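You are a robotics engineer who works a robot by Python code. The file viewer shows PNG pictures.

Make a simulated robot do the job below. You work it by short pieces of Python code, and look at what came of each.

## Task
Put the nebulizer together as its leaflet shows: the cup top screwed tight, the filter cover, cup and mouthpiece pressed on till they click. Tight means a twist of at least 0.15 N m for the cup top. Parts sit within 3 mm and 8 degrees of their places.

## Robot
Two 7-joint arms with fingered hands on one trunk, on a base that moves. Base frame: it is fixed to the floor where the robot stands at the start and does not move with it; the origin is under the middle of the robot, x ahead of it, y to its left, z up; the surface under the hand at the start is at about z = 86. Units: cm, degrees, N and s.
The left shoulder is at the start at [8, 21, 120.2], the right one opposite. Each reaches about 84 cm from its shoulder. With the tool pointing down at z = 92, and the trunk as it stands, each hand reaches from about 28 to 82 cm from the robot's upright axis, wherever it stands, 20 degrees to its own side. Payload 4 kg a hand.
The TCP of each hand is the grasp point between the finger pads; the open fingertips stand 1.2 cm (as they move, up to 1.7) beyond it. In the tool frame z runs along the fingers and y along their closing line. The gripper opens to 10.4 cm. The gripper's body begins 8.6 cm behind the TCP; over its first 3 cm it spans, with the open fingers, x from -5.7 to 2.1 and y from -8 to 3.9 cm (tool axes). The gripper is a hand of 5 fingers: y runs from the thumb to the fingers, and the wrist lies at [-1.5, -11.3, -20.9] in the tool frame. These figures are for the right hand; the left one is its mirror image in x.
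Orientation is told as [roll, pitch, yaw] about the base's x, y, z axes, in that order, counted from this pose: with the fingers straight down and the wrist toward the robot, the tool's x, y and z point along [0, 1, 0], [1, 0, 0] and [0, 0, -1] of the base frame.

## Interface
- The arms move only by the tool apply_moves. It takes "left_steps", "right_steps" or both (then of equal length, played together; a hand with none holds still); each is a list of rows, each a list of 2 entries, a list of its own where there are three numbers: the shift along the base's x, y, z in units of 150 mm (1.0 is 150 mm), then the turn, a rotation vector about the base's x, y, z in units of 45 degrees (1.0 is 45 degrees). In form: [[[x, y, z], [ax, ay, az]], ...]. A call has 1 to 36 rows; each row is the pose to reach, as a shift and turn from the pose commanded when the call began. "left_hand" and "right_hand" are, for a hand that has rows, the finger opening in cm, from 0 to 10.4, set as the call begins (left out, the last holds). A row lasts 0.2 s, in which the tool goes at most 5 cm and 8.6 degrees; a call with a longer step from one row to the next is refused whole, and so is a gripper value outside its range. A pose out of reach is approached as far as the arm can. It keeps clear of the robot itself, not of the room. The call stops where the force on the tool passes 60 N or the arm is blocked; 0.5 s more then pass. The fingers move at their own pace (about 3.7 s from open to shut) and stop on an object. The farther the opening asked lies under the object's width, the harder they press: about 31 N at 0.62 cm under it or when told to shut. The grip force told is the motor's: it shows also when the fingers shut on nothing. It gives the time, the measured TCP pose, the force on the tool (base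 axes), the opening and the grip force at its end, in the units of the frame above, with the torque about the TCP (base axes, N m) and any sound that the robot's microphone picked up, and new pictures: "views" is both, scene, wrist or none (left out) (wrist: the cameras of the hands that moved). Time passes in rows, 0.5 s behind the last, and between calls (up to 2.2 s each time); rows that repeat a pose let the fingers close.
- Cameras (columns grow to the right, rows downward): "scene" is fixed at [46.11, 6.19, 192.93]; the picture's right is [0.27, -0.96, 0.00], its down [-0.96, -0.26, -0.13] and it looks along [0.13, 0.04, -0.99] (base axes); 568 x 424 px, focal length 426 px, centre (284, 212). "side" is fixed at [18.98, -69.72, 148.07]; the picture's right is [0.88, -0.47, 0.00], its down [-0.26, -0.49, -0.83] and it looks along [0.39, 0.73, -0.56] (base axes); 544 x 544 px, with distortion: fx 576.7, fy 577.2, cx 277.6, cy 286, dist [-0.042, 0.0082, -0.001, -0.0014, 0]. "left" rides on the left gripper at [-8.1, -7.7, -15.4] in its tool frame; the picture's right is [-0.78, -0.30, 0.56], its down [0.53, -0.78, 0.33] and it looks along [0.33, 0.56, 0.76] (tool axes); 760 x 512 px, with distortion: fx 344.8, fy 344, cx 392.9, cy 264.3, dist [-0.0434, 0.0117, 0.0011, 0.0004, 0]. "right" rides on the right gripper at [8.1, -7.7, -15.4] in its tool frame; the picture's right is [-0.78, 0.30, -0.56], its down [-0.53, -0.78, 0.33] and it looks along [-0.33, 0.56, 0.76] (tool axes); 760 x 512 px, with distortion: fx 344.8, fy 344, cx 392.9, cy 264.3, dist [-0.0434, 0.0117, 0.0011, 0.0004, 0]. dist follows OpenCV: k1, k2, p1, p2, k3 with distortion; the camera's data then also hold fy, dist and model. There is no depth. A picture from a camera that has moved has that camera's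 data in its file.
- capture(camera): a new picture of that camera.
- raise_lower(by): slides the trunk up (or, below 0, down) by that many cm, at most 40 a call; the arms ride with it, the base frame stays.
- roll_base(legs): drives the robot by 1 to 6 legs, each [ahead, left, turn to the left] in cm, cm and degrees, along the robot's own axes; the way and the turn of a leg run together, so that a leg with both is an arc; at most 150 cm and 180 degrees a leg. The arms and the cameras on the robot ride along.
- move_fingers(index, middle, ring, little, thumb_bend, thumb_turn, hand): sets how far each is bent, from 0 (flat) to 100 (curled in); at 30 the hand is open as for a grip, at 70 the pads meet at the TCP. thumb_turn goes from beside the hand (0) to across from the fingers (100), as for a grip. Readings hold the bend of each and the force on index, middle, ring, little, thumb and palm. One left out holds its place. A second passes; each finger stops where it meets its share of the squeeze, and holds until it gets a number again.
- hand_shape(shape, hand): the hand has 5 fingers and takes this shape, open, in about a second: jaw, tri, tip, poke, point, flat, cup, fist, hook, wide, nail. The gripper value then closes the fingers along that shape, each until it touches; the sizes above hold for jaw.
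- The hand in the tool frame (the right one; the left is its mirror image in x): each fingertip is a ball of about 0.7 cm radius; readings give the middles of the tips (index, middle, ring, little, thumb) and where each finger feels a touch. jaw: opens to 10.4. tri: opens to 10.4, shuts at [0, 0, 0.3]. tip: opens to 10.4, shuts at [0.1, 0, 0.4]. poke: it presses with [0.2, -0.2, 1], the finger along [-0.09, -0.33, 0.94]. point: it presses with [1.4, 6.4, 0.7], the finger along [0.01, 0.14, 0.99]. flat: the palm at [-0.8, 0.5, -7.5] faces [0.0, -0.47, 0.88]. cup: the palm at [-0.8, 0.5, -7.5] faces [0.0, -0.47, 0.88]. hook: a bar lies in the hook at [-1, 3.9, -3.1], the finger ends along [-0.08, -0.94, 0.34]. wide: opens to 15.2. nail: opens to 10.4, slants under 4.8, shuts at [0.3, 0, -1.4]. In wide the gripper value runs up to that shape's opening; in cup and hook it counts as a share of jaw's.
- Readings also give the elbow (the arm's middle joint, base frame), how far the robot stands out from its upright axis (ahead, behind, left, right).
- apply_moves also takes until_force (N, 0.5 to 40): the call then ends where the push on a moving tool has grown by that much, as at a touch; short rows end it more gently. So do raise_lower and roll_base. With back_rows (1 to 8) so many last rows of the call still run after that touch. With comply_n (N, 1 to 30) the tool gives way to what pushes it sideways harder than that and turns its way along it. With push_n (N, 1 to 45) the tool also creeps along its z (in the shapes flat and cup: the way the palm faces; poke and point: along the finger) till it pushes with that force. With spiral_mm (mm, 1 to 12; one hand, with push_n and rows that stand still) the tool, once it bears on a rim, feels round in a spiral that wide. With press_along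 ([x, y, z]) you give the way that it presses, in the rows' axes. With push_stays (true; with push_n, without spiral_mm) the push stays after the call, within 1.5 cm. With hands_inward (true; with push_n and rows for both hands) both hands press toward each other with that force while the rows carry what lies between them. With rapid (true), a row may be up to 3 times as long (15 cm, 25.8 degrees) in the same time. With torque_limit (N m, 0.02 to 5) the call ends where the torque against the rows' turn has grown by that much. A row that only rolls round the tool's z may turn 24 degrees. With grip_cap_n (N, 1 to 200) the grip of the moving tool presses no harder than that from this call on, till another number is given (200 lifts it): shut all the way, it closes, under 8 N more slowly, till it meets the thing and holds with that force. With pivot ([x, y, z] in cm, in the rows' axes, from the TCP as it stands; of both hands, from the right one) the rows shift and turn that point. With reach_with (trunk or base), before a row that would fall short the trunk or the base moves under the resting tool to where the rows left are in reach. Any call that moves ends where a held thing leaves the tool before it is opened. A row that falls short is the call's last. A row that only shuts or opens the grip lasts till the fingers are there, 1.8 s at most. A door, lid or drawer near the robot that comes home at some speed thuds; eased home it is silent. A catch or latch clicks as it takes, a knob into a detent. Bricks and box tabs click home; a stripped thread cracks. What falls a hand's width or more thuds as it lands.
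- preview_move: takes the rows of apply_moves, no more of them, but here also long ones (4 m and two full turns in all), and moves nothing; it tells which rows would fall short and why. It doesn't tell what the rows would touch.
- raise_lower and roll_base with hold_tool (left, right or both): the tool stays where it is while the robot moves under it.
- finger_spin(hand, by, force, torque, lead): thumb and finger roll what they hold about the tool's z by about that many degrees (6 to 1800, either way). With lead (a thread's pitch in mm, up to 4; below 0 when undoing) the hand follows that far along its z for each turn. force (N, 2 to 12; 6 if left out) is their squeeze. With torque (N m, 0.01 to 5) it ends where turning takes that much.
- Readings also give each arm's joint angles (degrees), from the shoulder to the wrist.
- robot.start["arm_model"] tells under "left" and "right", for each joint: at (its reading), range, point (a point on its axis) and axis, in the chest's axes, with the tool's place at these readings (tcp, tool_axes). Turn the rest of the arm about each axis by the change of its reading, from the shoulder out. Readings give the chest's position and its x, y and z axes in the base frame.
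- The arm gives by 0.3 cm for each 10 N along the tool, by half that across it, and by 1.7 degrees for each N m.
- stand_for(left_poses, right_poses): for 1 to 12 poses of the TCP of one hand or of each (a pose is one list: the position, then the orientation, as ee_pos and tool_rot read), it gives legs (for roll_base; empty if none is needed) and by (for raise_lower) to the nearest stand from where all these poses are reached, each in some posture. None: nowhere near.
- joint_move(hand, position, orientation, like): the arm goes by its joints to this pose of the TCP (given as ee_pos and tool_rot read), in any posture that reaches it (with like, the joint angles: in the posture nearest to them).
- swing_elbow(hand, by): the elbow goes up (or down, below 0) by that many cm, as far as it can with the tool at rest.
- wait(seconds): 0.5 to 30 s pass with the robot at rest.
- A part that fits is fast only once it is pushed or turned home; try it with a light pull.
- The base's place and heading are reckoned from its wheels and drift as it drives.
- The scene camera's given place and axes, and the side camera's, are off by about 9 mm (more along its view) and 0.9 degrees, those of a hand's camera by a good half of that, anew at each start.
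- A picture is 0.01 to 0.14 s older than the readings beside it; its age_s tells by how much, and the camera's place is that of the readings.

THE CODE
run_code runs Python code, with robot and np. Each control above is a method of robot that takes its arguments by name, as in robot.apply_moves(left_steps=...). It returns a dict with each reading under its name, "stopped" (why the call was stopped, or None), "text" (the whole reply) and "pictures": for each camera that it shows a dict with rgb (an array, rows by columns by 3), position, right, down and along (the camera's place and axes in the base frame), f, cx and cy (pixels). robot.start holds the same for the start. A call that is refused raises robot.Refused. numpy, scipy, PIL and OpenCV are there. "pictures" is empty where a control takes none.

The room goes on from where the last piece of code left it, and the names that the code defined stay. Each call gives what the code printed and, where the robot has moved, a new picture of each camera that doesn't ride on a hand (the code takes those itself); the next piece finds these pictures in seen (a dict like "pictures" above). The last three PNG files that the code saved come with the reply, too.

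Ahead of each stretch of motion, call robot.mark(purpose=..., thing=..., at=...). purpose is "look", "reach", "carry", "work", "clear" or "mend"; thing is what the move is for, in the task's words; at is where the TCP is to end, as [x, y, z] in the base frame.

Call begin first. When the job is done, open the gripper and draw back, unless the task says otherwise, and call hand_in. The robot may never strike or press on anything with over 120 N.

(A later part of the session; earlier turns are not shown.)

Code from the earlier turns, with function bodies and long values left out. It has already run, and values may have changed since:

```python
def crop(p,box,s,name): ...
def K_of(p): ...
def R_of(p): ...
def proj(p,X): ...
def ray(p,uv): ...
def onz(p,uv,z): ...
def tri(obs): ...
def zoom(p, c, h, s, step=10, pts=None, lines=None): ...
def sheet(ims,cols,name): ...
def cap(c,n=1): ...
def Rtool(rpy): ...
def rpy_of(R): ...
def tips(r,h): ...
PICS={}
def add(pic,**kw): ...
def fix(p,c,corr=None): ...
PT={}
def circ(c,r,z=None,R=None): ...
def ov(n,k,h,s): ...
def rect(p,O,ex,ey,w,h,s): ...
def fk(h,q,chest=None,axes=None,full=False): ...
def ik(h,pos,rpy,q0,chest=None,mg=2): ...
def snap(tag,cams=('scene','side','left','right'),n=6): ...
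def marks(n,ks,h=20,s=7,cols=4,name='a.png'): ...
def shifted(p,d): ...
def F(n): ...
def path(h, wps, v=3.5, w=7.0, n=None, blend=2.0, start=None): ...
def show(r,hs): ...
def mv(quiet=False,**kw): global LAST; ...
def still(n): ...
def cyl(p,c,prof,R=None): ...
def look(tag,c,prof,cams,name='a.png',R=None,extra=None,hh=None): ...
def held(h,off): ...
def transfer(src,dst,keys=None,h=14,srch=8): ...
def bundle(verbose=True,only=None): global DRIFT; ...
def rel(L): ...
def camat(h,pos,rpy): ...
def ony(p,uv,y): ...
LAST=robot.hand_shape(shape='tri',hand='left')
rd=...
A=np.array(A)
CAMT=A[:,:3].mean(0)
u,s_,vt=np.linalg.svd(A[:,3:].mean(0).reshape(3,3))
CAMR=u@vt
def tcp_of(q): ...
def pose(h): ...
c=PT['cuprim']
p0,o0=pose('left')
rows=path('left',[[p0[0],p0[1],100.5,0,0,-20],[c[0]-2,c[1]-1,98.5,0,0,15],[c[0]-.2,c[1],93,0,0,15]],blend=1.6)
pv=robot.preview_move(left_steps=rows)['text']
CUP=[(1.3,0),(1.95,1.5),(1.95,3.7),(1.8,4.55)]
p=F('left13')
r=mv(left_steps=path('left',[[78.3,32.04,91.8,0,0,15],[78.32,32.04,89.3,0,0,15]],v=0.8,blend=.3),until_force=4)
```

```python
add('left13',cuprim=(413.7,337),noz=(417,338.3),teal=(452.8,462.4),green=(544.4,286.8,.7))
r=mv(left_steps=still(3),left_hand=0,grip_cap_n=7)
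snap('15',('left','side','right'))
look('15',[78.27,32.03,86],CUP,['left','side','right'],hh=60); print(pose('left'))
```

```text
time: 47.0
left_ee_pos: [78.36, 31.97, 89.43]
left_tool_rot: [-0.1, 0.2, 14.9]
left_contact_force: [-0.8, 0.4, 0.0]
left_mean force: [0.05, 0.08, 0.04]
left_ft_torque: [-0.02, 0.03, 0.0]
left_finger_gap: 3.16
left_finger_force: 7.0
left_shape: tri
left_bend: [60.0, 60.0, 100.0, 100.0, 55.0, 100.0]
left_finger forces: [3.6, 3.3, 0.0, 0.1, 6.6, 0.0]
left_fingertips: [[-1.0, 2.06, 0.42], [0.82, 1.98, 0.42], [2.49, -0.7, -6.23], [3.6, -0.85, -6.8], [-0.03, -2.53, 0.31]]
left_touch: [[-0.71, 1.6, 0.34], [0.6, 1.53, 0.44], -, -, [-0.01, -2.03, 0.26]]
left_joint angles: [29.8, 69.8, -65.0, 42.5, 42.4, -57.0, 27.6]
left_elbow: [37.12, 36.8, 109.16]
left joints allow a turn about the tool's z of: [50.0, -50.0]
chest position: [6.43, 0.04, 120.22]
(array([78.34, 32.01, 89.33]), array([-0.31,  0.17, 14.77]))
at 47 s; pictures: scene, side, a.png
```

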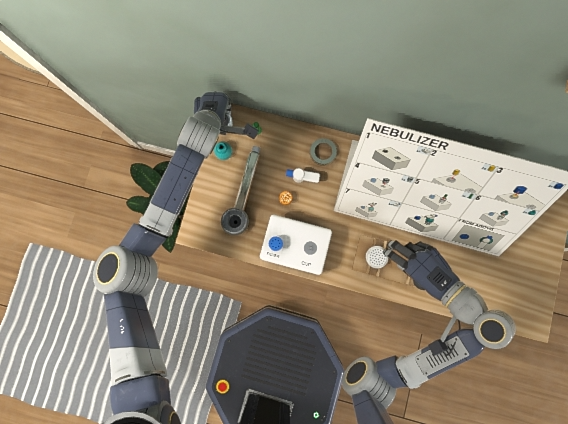

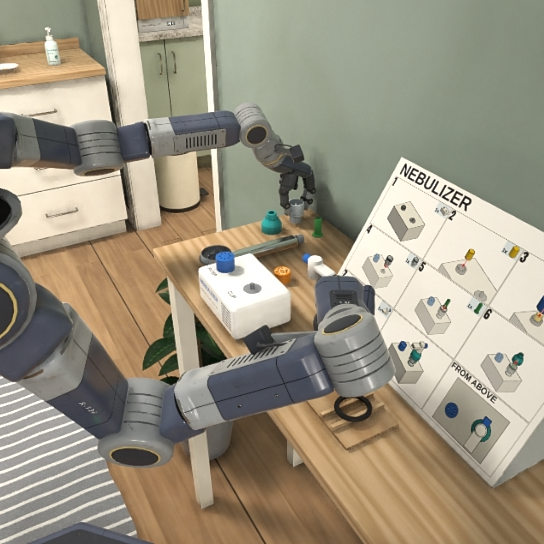

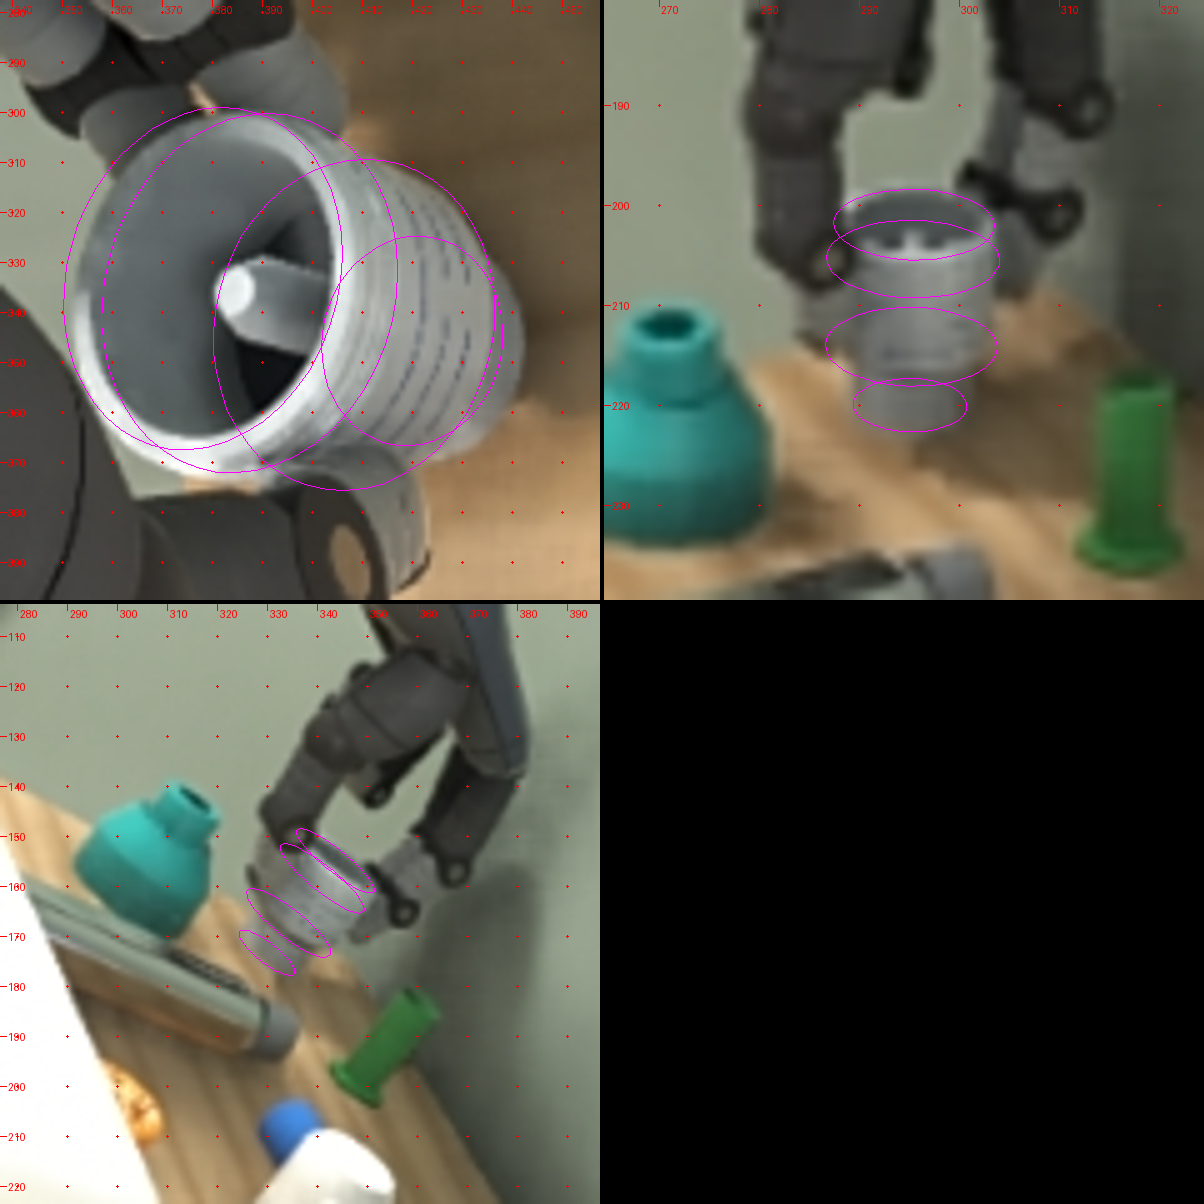

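```python
CS=np.array([53.07,2.79,92.99])
t=np.array([CS[0],CS[1],98.0])-Rtool([0,0,-20])@np.array([-.03,-.1,0])
robot.mark(purpose='carry',thing='cup',at=[t[0],t[1],96.35])
p0,_=pose('left')
rows=path('left',[[p0[0]-.6,p0[1],98,0,0,15],[62,13,102,0,0,-10],[t[0],t[1],102,0,0,-20],[t[0],t[1],t[2],0,0,-20]],blend=1.8)
pv=robot.preview_move(left_steps=rows)['text']; print(len(rows),pv)
assert 'every row is in reach' in pv
r=mv(left_steps=rows,grip_cap_n=20)
snap('16',('left','side','right'))
CUP=[(1.4,0),(1.95,1.5),(1.95,3.7),(1.8,4.5)]
b=held('left',[-.03,-.1,3.35]); print(b,pose('left'))
look('16',b,CUP,['left','side','right'],extra=[(CS,[(1.57,0),(.42,1.0)])],hh=60)
```

```text
17 every row is in reach
left fingertips at the last pose, as now bent (base frame): [[54.8, 1.3, 97.6], [55.3, 2.9, 97.6], [53.4, 5.4, 104.2], [53.7, 6.4, 104.8], [50.7, 3.7, 97.7]]
time: 50.8
left_ee_pos: [53.09, 2.82, 97.82]
left_tool_rot: [0.2, 0.0, -19.8]
left_contact_force: [0.9, -0.6, 0.4]
left_ft_torque: [0.02, 0.0, 0.01]
left_finger_gap: 2.7
left_finger_force: 20.0
left_shape: tri
left_bend: [60.0, 61.0, 100.0, 100.0, 56.0, 100.0]
left_finger forces: [10.4, 9.4, 0.0, 0.1, 19.2, 0.0]
left_fingertips: [[-0.91, 1.88, 0.39], [0.96, 1.9, 0.33], [2.56, -0.5, -6.47], [3.66, -0.63, -7.12], [-0.01, -2.55, 0.29]]
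left_touch: [[-0.72, 1.58, 0.45], [0.74, 1.46, 0.38], -, -, [-0.02, -1.98, 0.32]]
left_joint angles: [27.3, 66.0, -74.6, 109.1, 41.2, -88.3, 49.9]
left_elbow: [37.24, 35.23, 107.61]
left joints allow a turn about the tool's z of: [200.0, -130.0]
chest position: [6.36, 0.03, 120.21]
[53.08  2.73 94.44] (array([53.19,  2.71, 97.79]), array([  0.09,   0.17, -19.84]))
at 51 s; pictures: scene, side, a.png
```

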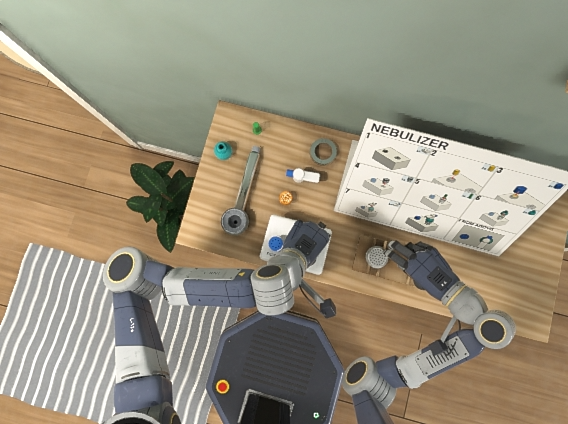

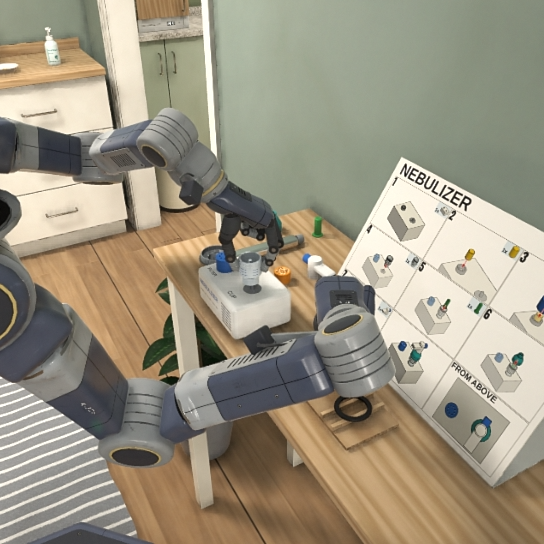

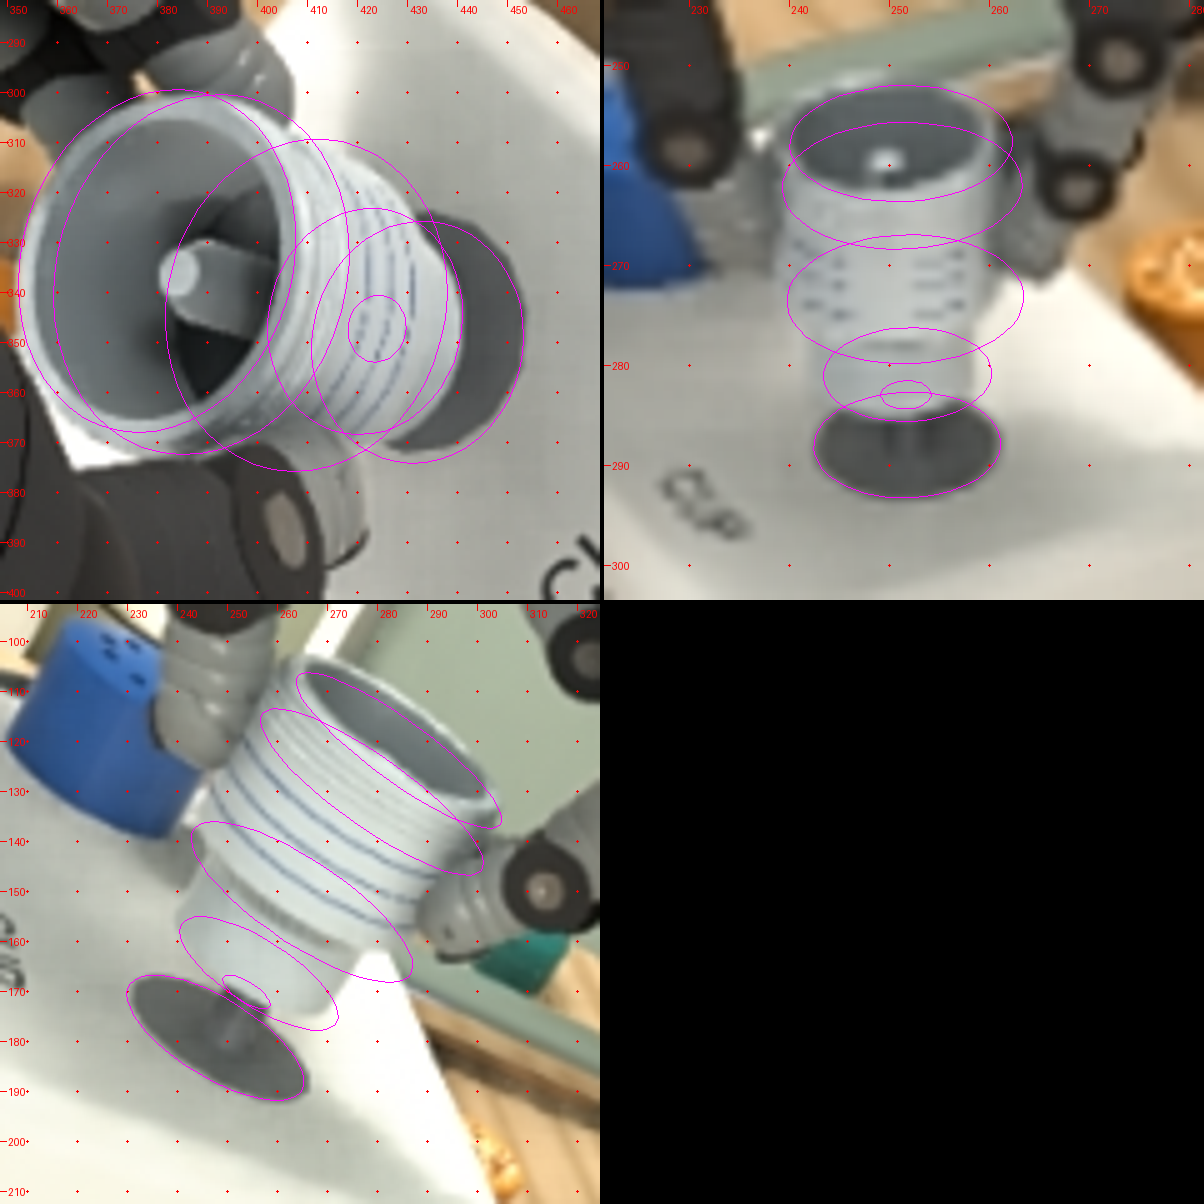

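```python
def nudge(p,X,uv):
    # slide the camera sideways so that X falls on uv
    q=dict(p); v=ray(p,uv); d=np.array(X)-p['position']; q['position']=p['position']+d-v*(v@d); return q
pl=F('left16'); pl=nudge(pl,CS,proj(pl,CS)[0]+[0,-2.1])
pr=nudge(F('right16'),CS,(248.4,179.3)); ps=nudge(F('side16'),CS,(251.8,288.0))
top=tri([(pl,(380.4,334.6)),(ps,(249.8,257.1)),(pr,(283.1,118.6))]); bot=tri([(pl,(421.5,345.4)),(ps,(249.9,280.4)),(pr,(254.7,163.8))])
print(top,bot,CS)
ims=[]
for p,h in((pl,60),(ps,25),(pr,50)):
    L=cyl(p,bot[0],[(1.35,0)])+cyl(p,top[0],[(1.8,0),(1.58,0)])+cyl(p,CS,[(1.57,0)]); ims.append(zoom(p,np.mean(np.vstack(L),0),h,300//h,10,lines=L))
sheet(ims,2,'a.png')
```

```text
(array([52.8 ,  2.76, 99.08]), [array([-1.1, -0.9]), array([-0.3,  0.3]), array([-0.1, -0.1])]) (array([52.81,  2.76, 94.6 ]), [array([0.4, 0.8]), array([0.3, 0.1]), array([ 0.2, -0.4])]) [53.07  2.79 92.99]
at 51 s; pictures: a.png
```

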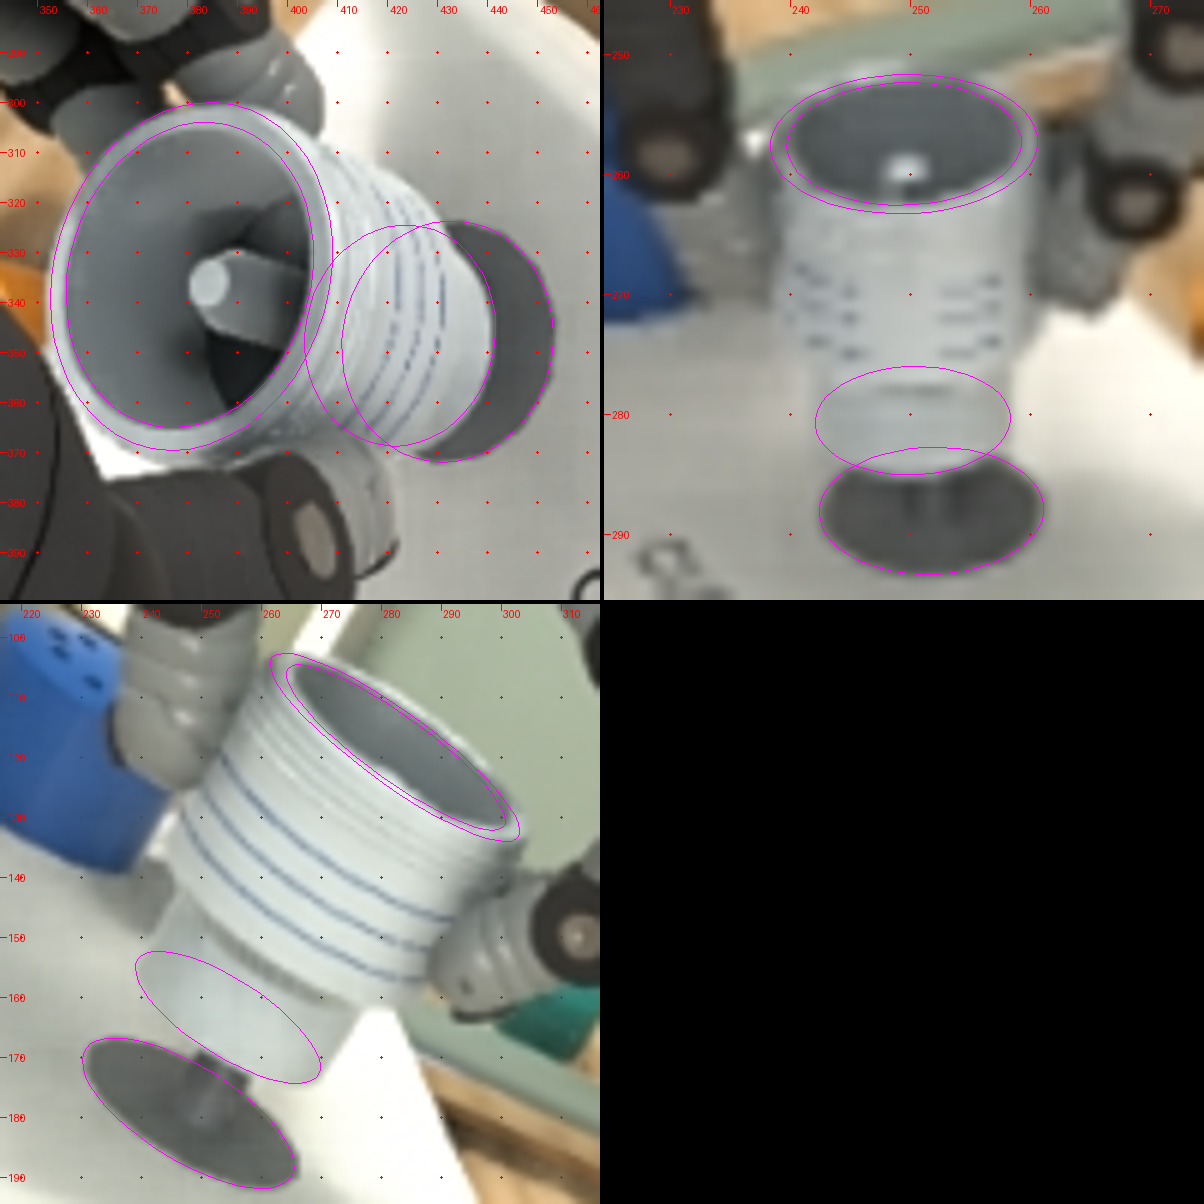

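```python
robot.mark(purpose='work',thing='cup',at=[53.2,2.76,96.3])
r=mv(left_steps=rel([[.24,.04,-z] for z in(.1,.25,.45,.65,.85,1.05,1.25,1.45,1.6,1.75)]),until_force=5)
snap('17',('left','side','right'))
CUP=[(1.35,0),(1.8,4.5)]
look('17',CS,CUP,['left','side','right'],hh=60)
```

```text
time: 53.1
left_ee_pos: [53.43, 2.78, 96.52]
left_tool_rot: [0.1, 0.0, -19.9]
left_contact_force: [-2.6, -0.7, 1.3]
left_ft_torque: [-0.04, 0.06, -0.04]
left_finger_gap: 2.66
left_finger_force: 20.1
left_shape: tri
left_bend: [60.0, 61.0, 100.0, 100.0, 56.0, 100.0]
left_finger forces: [11.2, 8.7, 0.0, 0.1, 20.1, 0.0]
left_fingertips: [[-0.91, 1.88, 0.39], [0.96, 1.9, 0.33], [2.56, -0.5, -6.47], [3.66, -0.63, -7.12], [-0.01, -2.55, 0.29]]
left_touch: [[-0.71, 1.61, 0.33], [0.69, 1.52, 0.44], -, -, [0.03, -2.17, 0.28]]
left_joint angles: [28.3, 64.9, -77.0, 108.3, 39.8, -85.6, 49.7]
left_elbow: [36.77, 35.56, 107.06]
left joints allow a turn about the tool's z of: [200.0, -130.0]
chest position: [6.26, -0.03, 120.17]
at 53 s; pictures: scene, side, a.png
```

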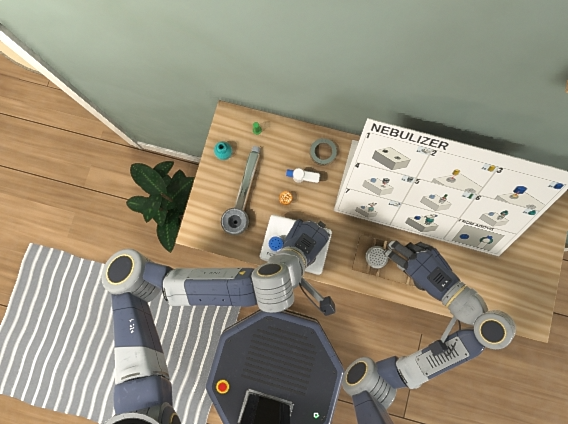

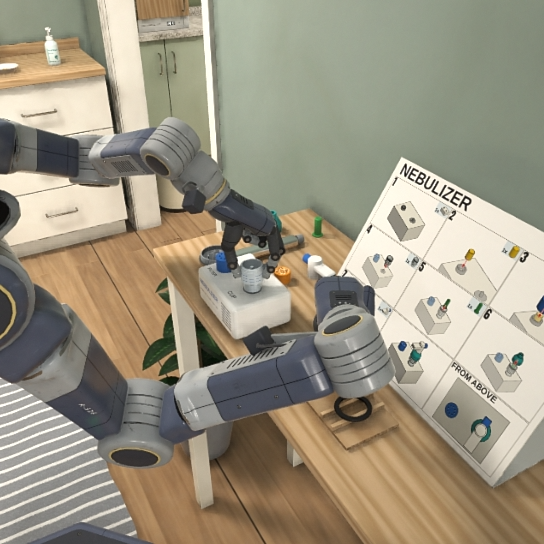

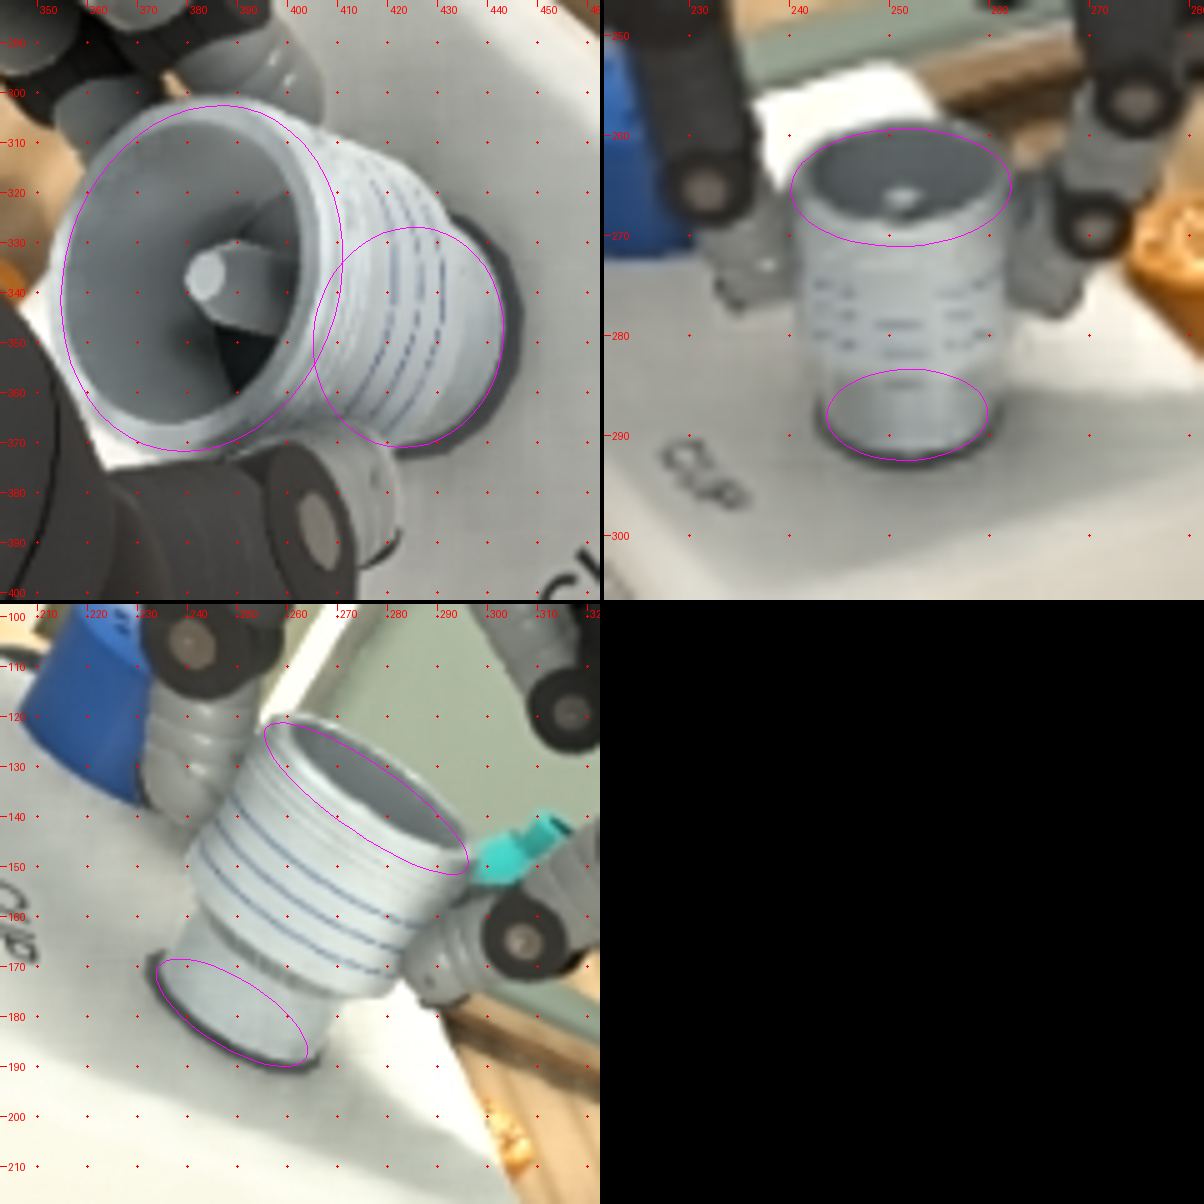

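```python
r=mv(left_steps=rel([[-.04,0,-z] for z in(.1,.2,.3,.38,.38)]),until_force=12)
snap('18',('left','side','right'))
look('18',CS,CUP,['left','right'],hh=60)
```

```text
time: 54.3
left_ee_pos: [53.34, 2.72, 96.38]
left_tool_rot: [0.0, -0.1, -19.8]
left_contact_force: [-2.5, -0.3, 7.2]
left_ft_torque: [0.01, 0.04, 0.02]
left_finger_gap: 2.65
left_finger_force: 20.3
left_shape: tri
left_bend: [60.0, 61.0, 100.0, 100.0, 56.0, 100.0]
left_finger forces: [11.3, 8.9, 0.1, 0.0, 20.9, 0.0]
left_fingertips: [[-0.91, 1.88, 0.39], [0.96, 1.9, 0.33], [2.56, -0.5, -6.47], [3.66, -0.63, -7.12], [-0.01, -2.55, 0.29]]
left_touch: [[-0.67, 1.47, 0.39], [0.69, 1.48, 0.39], -, -, [0.03, -2.16, 0.3]]
left_joint angles: [28.4, 64.4, -77.2, 108.3, 39.3, -85.3, 49.7]
left_elbow: [36.54, 35.88, 106.71]
left joints allow a turn about the tool's z of: [200.0, -130.0]
chest position: [6.19, 0.06, 120.21]
heard: snap
at 54 s; pictures: scene, side, a.png
```

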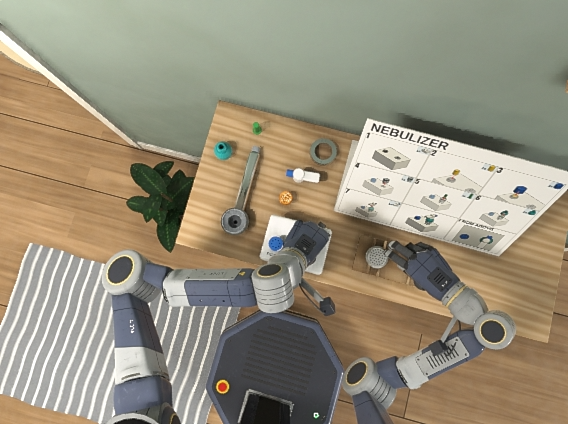

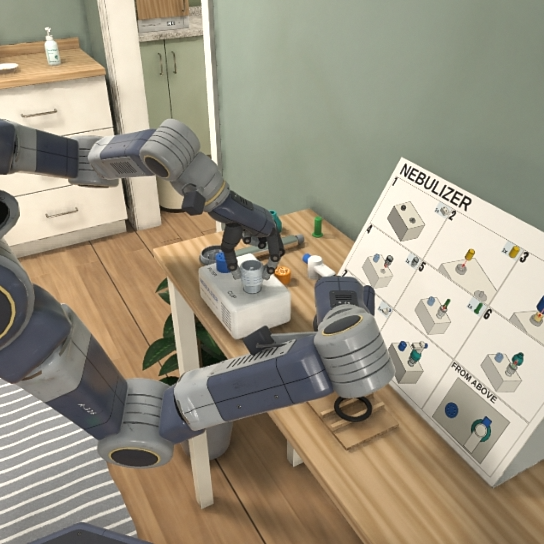

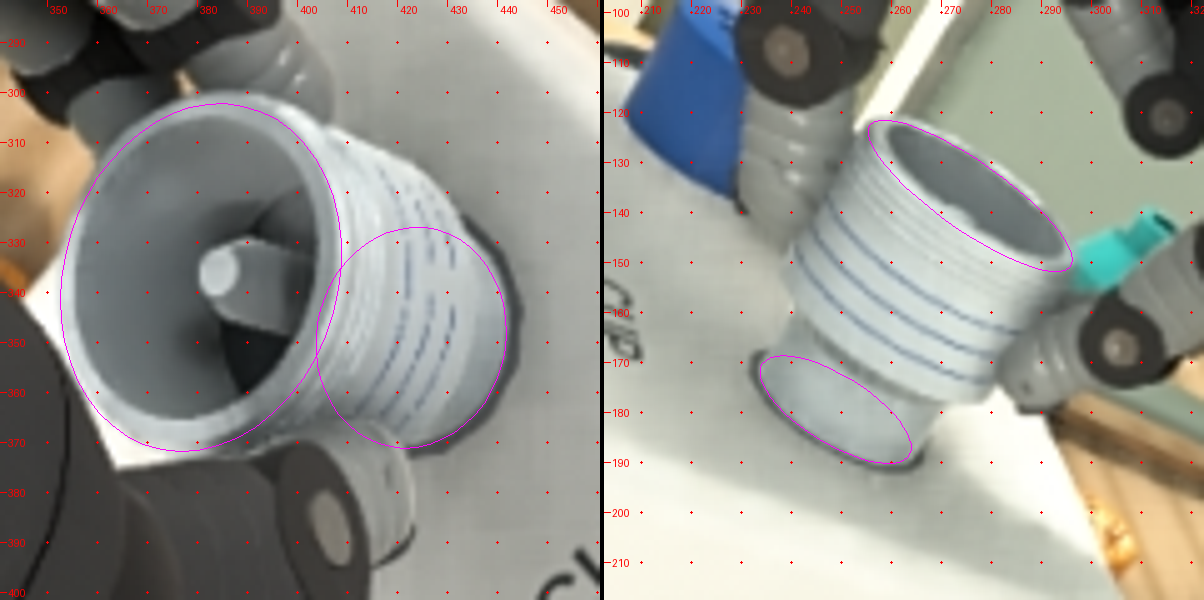

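```python
r=mv(left_steps=rel([[-.04,0,z] for z in(.15,.28,.36,.36,.36)]))
bundle(only=['green','teal','mouth','disc'])
```

```text
time: 55.4
left_ee_pos: [53.32, 2.73, 96.43]
left_tool_rot: [0.1, 0.0, -19.9]
left_contact_force: [-0.2, -2.0, 1.9]
left_mean force: [0.11, -1.96, 2.3]
left_ft_torque: [-0.01, 0.0, -0.04]
left_finger_gap: 2.63
left_finger_force: 19.7
left_shape: tri
left_bend: [60.0, 60.0, 100.0, 100.0, 56.0, 100.0]
left_finger forces: [11.6, 9.6, 0.1, 0.1, 19.2, 0.1]
left_fingertips: [[-0.91, 1.88, 0.39], [0.96, 1.9, 0.33], [2.56, -0.5, -6.47], [3.66, -0.63, -7.12], [-0.01, -2.55, 0.29]]
left_touch: [[-0.7, 1.67, 0.36], [0.68, 1.57, 0.47], -, -, [-0.02, -1.93, 0.37]]
left_joint angles: [28.3, 64.6, -77.1, 108.5, 39.4, -85.7, 49.9]
left_elbow: [36.54, 35.88, 106.71]
left joints allow a turn about the tool's z of: [200.0, -130.0]
chest position: [6.23, -0.03, 120.2]
side5 rms 0.52 [('y5t', [-0.3, 1.0])] 0
left8 rms 0.46 [('mouth', [-0.6, 1.1])] [ 0.01  0.01 -0.01 -0.01 -0.03 -0.  ]
scene [-0.14  0.23  0.6  -0.45  0.48  0.5 ] [0.29 0.34 0.19 0.19 0.16 0.1 ]
side [-0.11  0.18  0.34  0.54 -0.14  0.05] [0.21 0.23 0.21 0.13 0.12 0.13]
left [ 0.11 -0.27 -0.19  0.08  0.03  0.1 ] [0.09 0.09 0.1  0.12 0.13 0.11]
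right [ 0.2  -0.52 -0.05 -0.24 -0.13  0.22] [0.07 0.09 0.08 0.12 0.1  0.09]
disc [53.07  2.8  92.98] [0.06 0.06 0.09]
green [79.2  24.03 89.92] [0.08 0.08 0.12]
mouth [70.13 10.37 89.74] [0.07 0.07 0.12]
teal [71.33 30.69 90.26] [0.08 0.08 0.11]
at 55 s; pictures: scene, side
```

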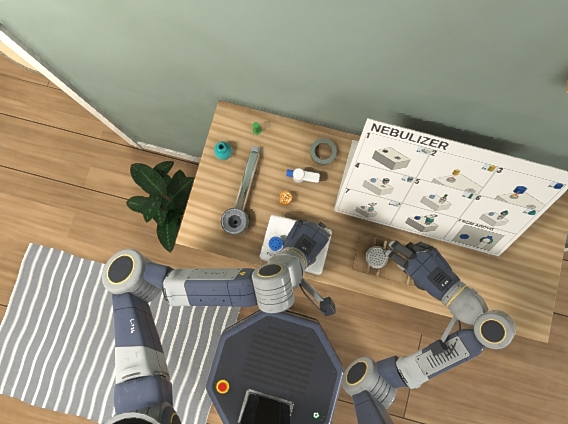

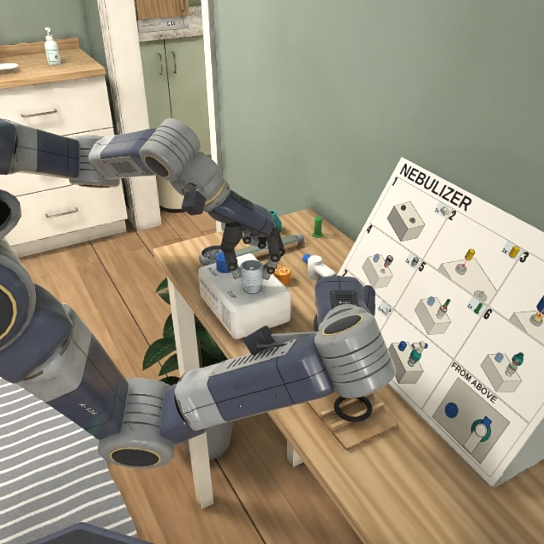

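```python
r=mv(left_steps=rel([[0,0,z] for z in(.1,.19,.19,.19)]))
snap('19',('left','right'))
look('19',CS,[(1.55,4.5),(1.55,1.8),(1.55,1.4),(.25,3.9),(.45,3.3),(.45,1.8)],['left'],hh=50)
```

```text
time: 56.3
left_ee_pos: [53.37, 2.76, 96.47]
left_tool_rot: [0.1, 0.0, -20.0]
left_contact_force: [1.0, -4.1, -3.2]
left_mean force: [0.8, -4.1, -2.05]
left_ft_torque: [-0.05, -0.05, 0.0]
left_finger_gap: 2.62
left_finger_force: 20.0
left_shape: tri
left_bend: [60.0, 60.0, 100.0, 100.0, 56.0, 100.0]
left_finger forces: [11.9, 9.6, 0.1, 0.0, 17.7, 0.1]
left_fingertips: [[-0.91, 1.98, 0.4], [0.88, 1.98, 0.38], [2.56, -0.5, -6.47], [3.66, -0.63, -7.12], [-0.14, -2.46, 0.26]]
left_touch: [[-0.67, 1.5, 0.39], [0.66, 1.56, 0.45], -, -, [-0.06, -1.97, 0.38]]
left_joint angles: [28.4, 64.6, -77.0, 108.7, 39.6, -85.9, 49.8]
left_elbow: [36.77, 35.73, 106.86]
left joints allow a turn about the tool's z of: [200.0, -130.0]
chest position: [6.39, -0.05, 120.15]
at 56 s; pictures: scene, side, a.png
```

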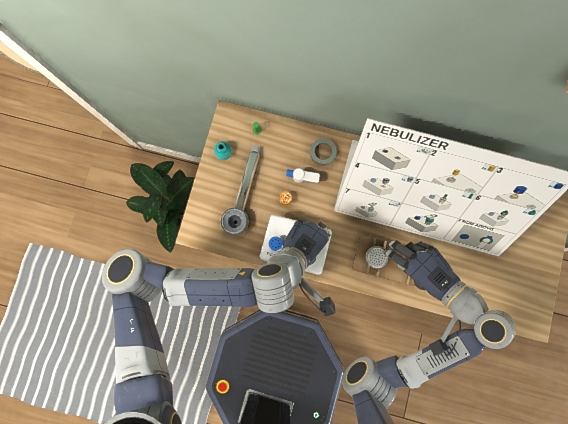

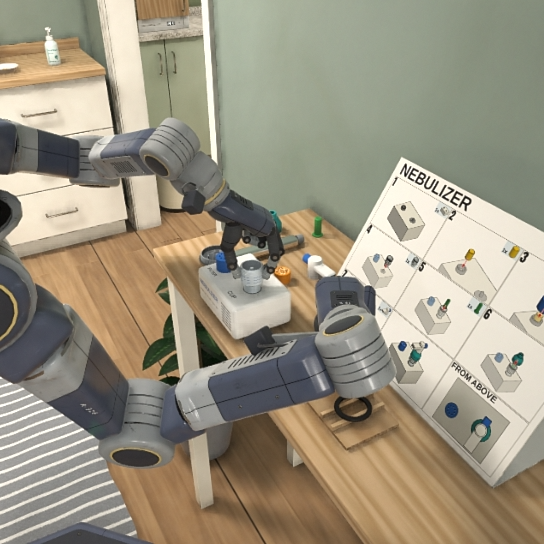

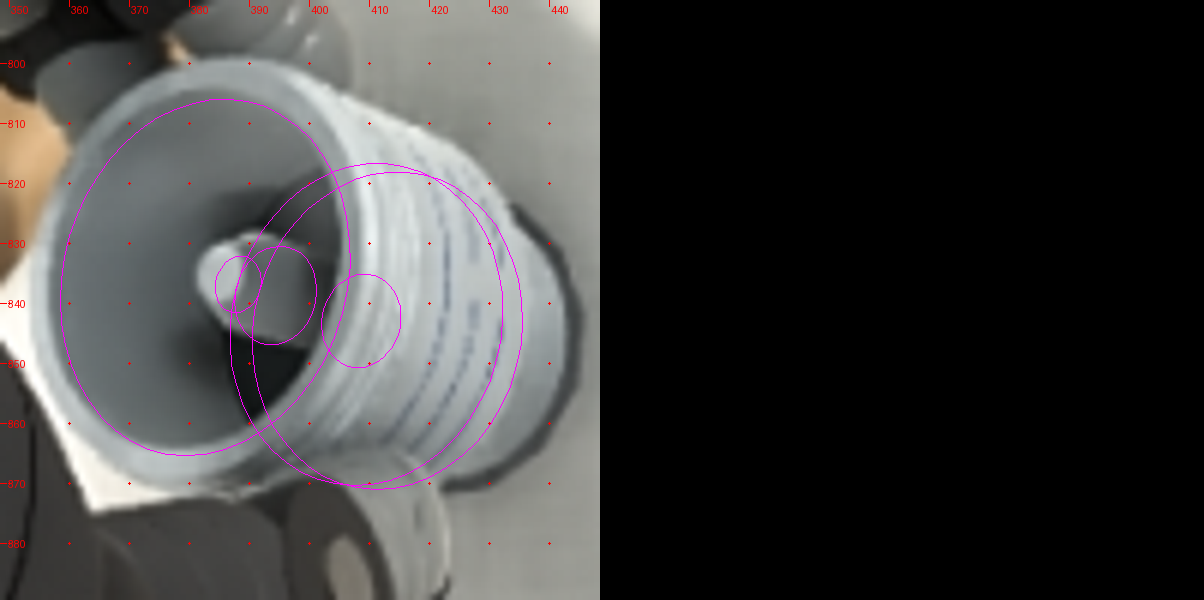

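```python
print('handle end',tri([(F('scene0'),(256,147)),(F('left13'),(611,378))]))
c=PT['green']; p0,o0=pose('left')
robot.mark(purpose='clear',thing='cup',at=[p0[0],p0[1],101])
r=mv(quiet=True,left_steps=rel([[0,-.05,-.08]]*4+[[0,-.05,z] for z in(.8,2.4,4.4)]),left_hand=5.4)
print(r['left_finger_gap'],r['left_contact_force'],[l for l in r['text'].split('\n') if 'heard' in l])
p0,o0=pose('left')
robot.mark(purpose='reach',thing='baffle',at=[c[0],c[1],89.7])
rows=path('left',[[p0[0]+5,p0[1]+4,102,0,0,-12],[c[0]-2,c[1]-1,97,0,0,25],[c[0]-.1,c[1]-.05,92.2,0,0,25]],blend=1.5)
pv=robot.preview_move(left_steps=rows)['text']; print(len(rows),pv)
assert 'every row is in reach' in pv
r=mv(left_steps=rows,left_hand=3.0)
snap('20')
BAF=[(1.2,0),(.8,3.8)]
look('20',[c[0],c[1],86],BAF,['left','side','right'],hh=60)
print(pose('left'))
```

```text
handle end (array([74.47, 22.63, 86.79]), [array([ 0.3, -0.1]), array([-1.1,  1. ])])
5.4 [-0.8, -0.6, 0.4] []
13 every row is in reach
left fingertips at the last pose, as now bent (base frame): [[82.4, 24.5, 92.0], [81.8, 26.1, 92.0], [77.3, 25.9, 97.9], [76.7, 26.8, 98.6], [75.8, 22.4, 92.1]]
time: 63.1
left_ee_pos: [79.24, 23.86, 92.3]
left_tool_rot: [0.1, -0.2, 25.0]
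left_contact_force: [0.1, -0.2, 0.4]
left_ft_torque: [0.03, -0.01, -0.02]
left_finger_gap: 2.84
left_finger_force: 0.1
left_shape: tri
left_bend: [59.0, 59.0, 95.0, 96.0, 59.0, 100.0]
left_finger forces: [0.1, 0.0, 0.0, 0.0, 0.0, 0.0]
left_fingertips: [[-0.86, 2.18, 0.38], [0.97, 2.19, 0.36], [2.53, -0.63, -5.53], [3.65, -0.87, -6.17], [-0.04, -2.38, 0.3]]
left_joint angles: [19.3, 73.6, -66.6, 43.1, 34.4, -67.3, 49.5]
left_elbow: [40.3, 32.28, 111.02]
left joints allow a turn about the tool's z of: [70.0, -40.0]
chest position: [6.34, 0.0, 120.07]
(array([79.19, 23.9 , 92.41]), array([ 0.05, -0.14, 25.  ]))
at 63 s; pictures: scene, side, a.png
```

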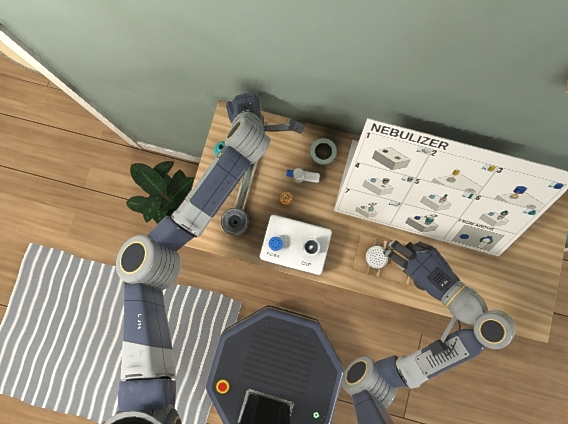

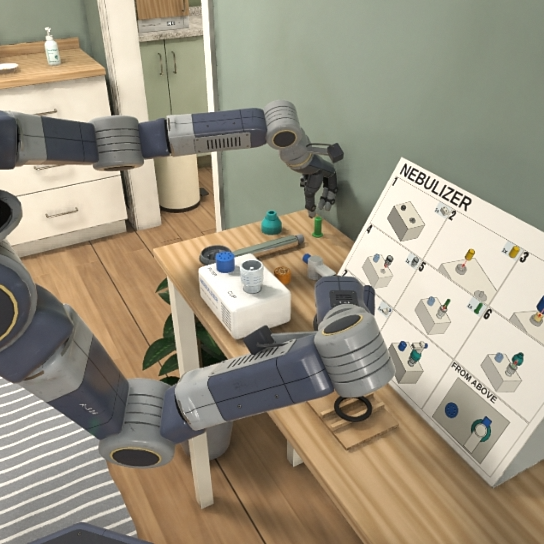

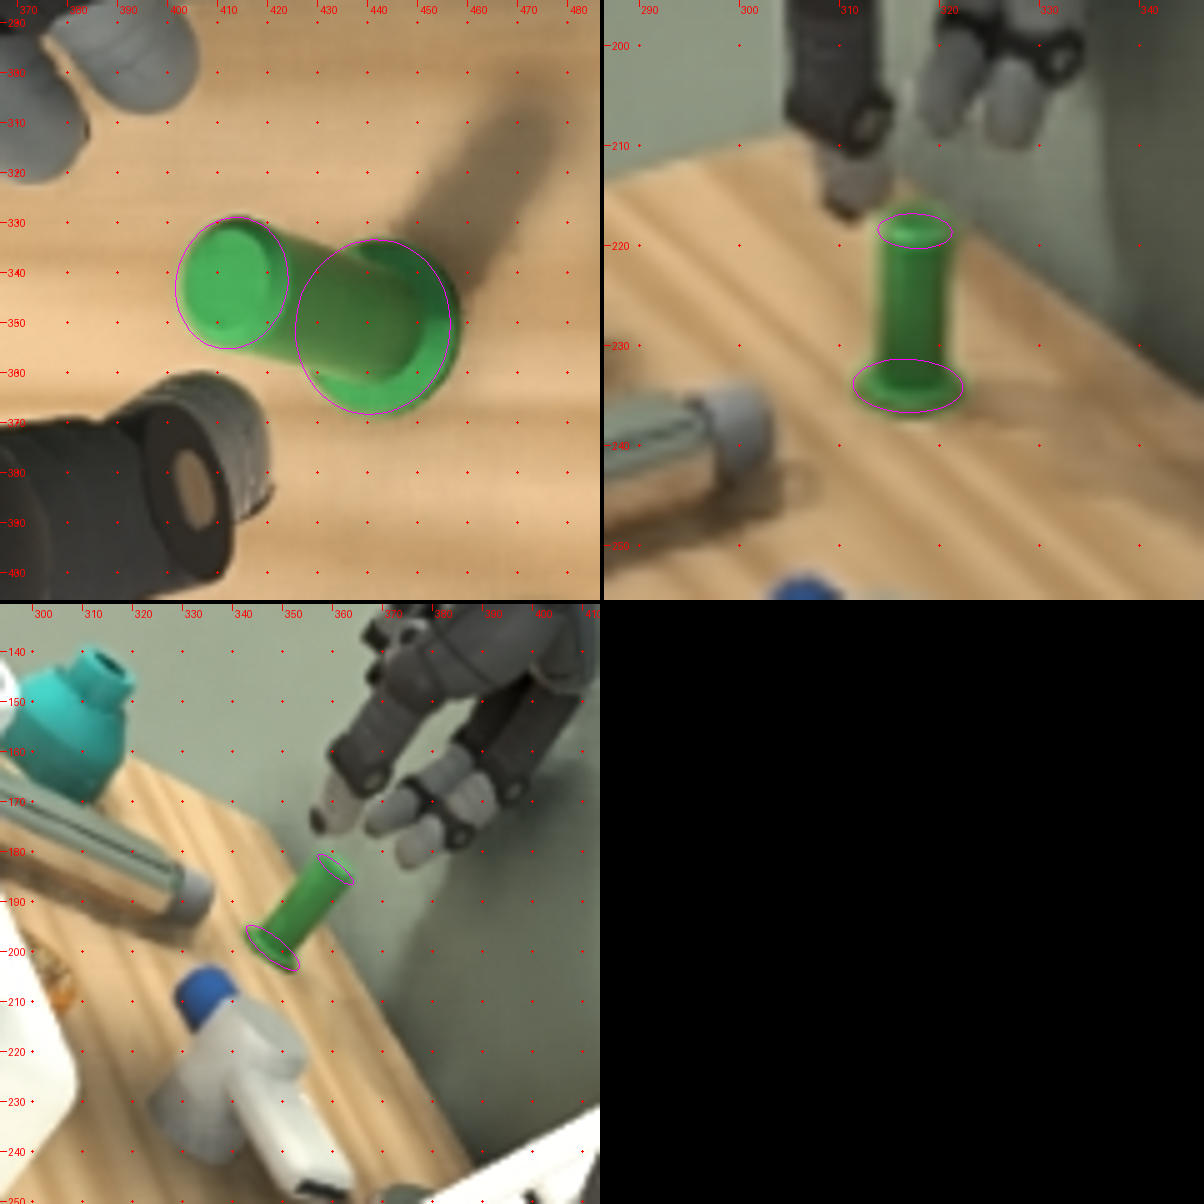

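```python
r=mv(left_steps=rel([[-.03,.05,-z] for z in(.5,1.3,2.1,2.62)]))
snap('21',('left','side','right'))
look('21',[79.2,24.03,86],BAF,['left','side'],hh=60)
p,o=pose('left'); print(p,o)
```

```text
time: 64.5
left_ee_pos: [78.92, 23.96, 89.75]
left_tool_rot: [0.1, -0.2, 25.0]
left_contact_force: [0.9, 0.9, 0.1]
left_ft_torque: [0.01, 0.06, 0.01]
left_finger_gap: 2.84
left_finger_force: 0.1
left_shape: tri
left_bend: [59.0, 59.0, 95.0, 96.0, 59.0, 100.0]
left_finger forces: [0.1, 0.0, 0.0, 0.1, 0.1, 0.0]
left_fingertips: [[-0.86, 2.18, 0.38], [0.97, 2.19, 0.36], [2.53, -0.63, -5.53], [3.65, -0.87, -6.17], [-0.04, -2.38, 0.3]]
left_joint angles: [18.8, 71.2, -67.0, 41.8, 32.8, -64.5, 50.4]
left_elbow: [39.98, 31.94, 109.59]
left joints allow a turn about the tool's z of: [70.0, -40.0]
chest position: [6.34, 0.0, 120.07]
[79.08 23.94 89.65] [ 0.03 -0.13 25.07]
at 65 s; pictures: scene, side, a.png
```

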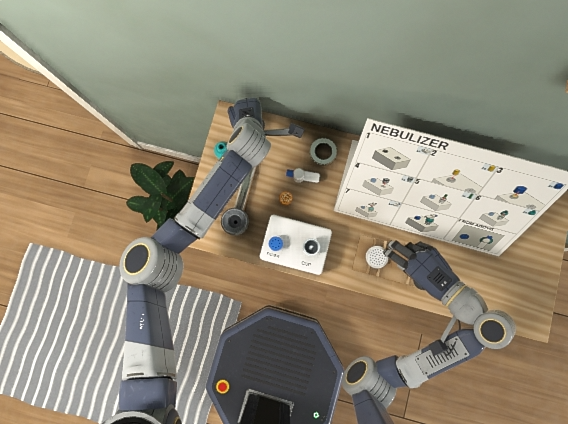

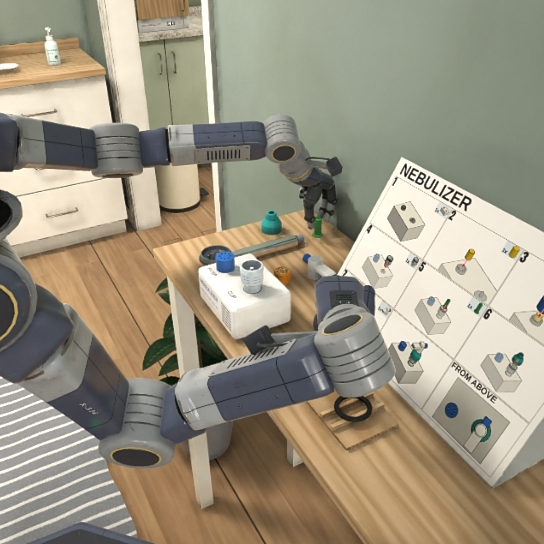

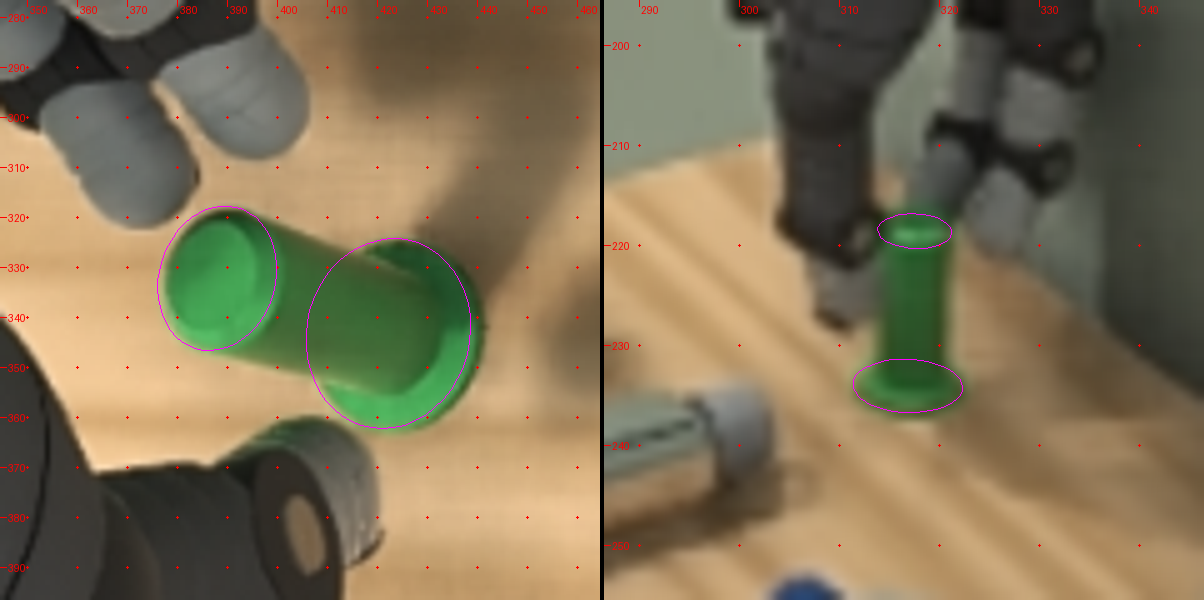

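```python
r=mv(left_steps=still(3),left_hand=0,grip_cap_n=6)
snap('22',('left','side','right'))
look('22',[79.2,24.03,86],BAF,['left','side'],hh=60)
```

```text
time: 66.4
left_ee_pos: [78.9, 23.91, 89.78]
left_tool_rot: [0.1, -0.2, 25.0]
left_contact_force: [-0.5, 0.4, 0.6]
left_mean force: [-0.08, 0.03, 0.15]
left_ft_torque: [0.04, -0.01, 0.03]
left_finger_gap: 0.87
left_finger_force: 4.6
left_shape: tri
left_bend: [66.0, 67.0, 99.0, 100.0, 67.0, 100.0]
left_finger forces: [3.1, 2.0, 0.0, 0.0, 4.4, 0.0]
left_fingertips: [[-0.93, 1.18, 0.41], [0.76, 1.23, 0.41], [2.39, -0.56, -6.18], [3.59, -0.68, -6.73], [0.01, -1.18, 0.24]]
left_touch: [[-0.54, 0.77, 0.38], [0.46, 0.84, 0.36], -, -, [0.04, -0.62, 0.3]]
left_joint angles: [18.9, 71.2, -66.9, 41.9, 32.8, -64.6, 50.4]
left_elbow: [39.98, 31.94, 109.59]
left joints allow a turn about the tool's z of: [70.0, -40.0]
chest position: [6.35, 0.0, 120.07]
at 66 s; pictures: scene, side, a.png
```

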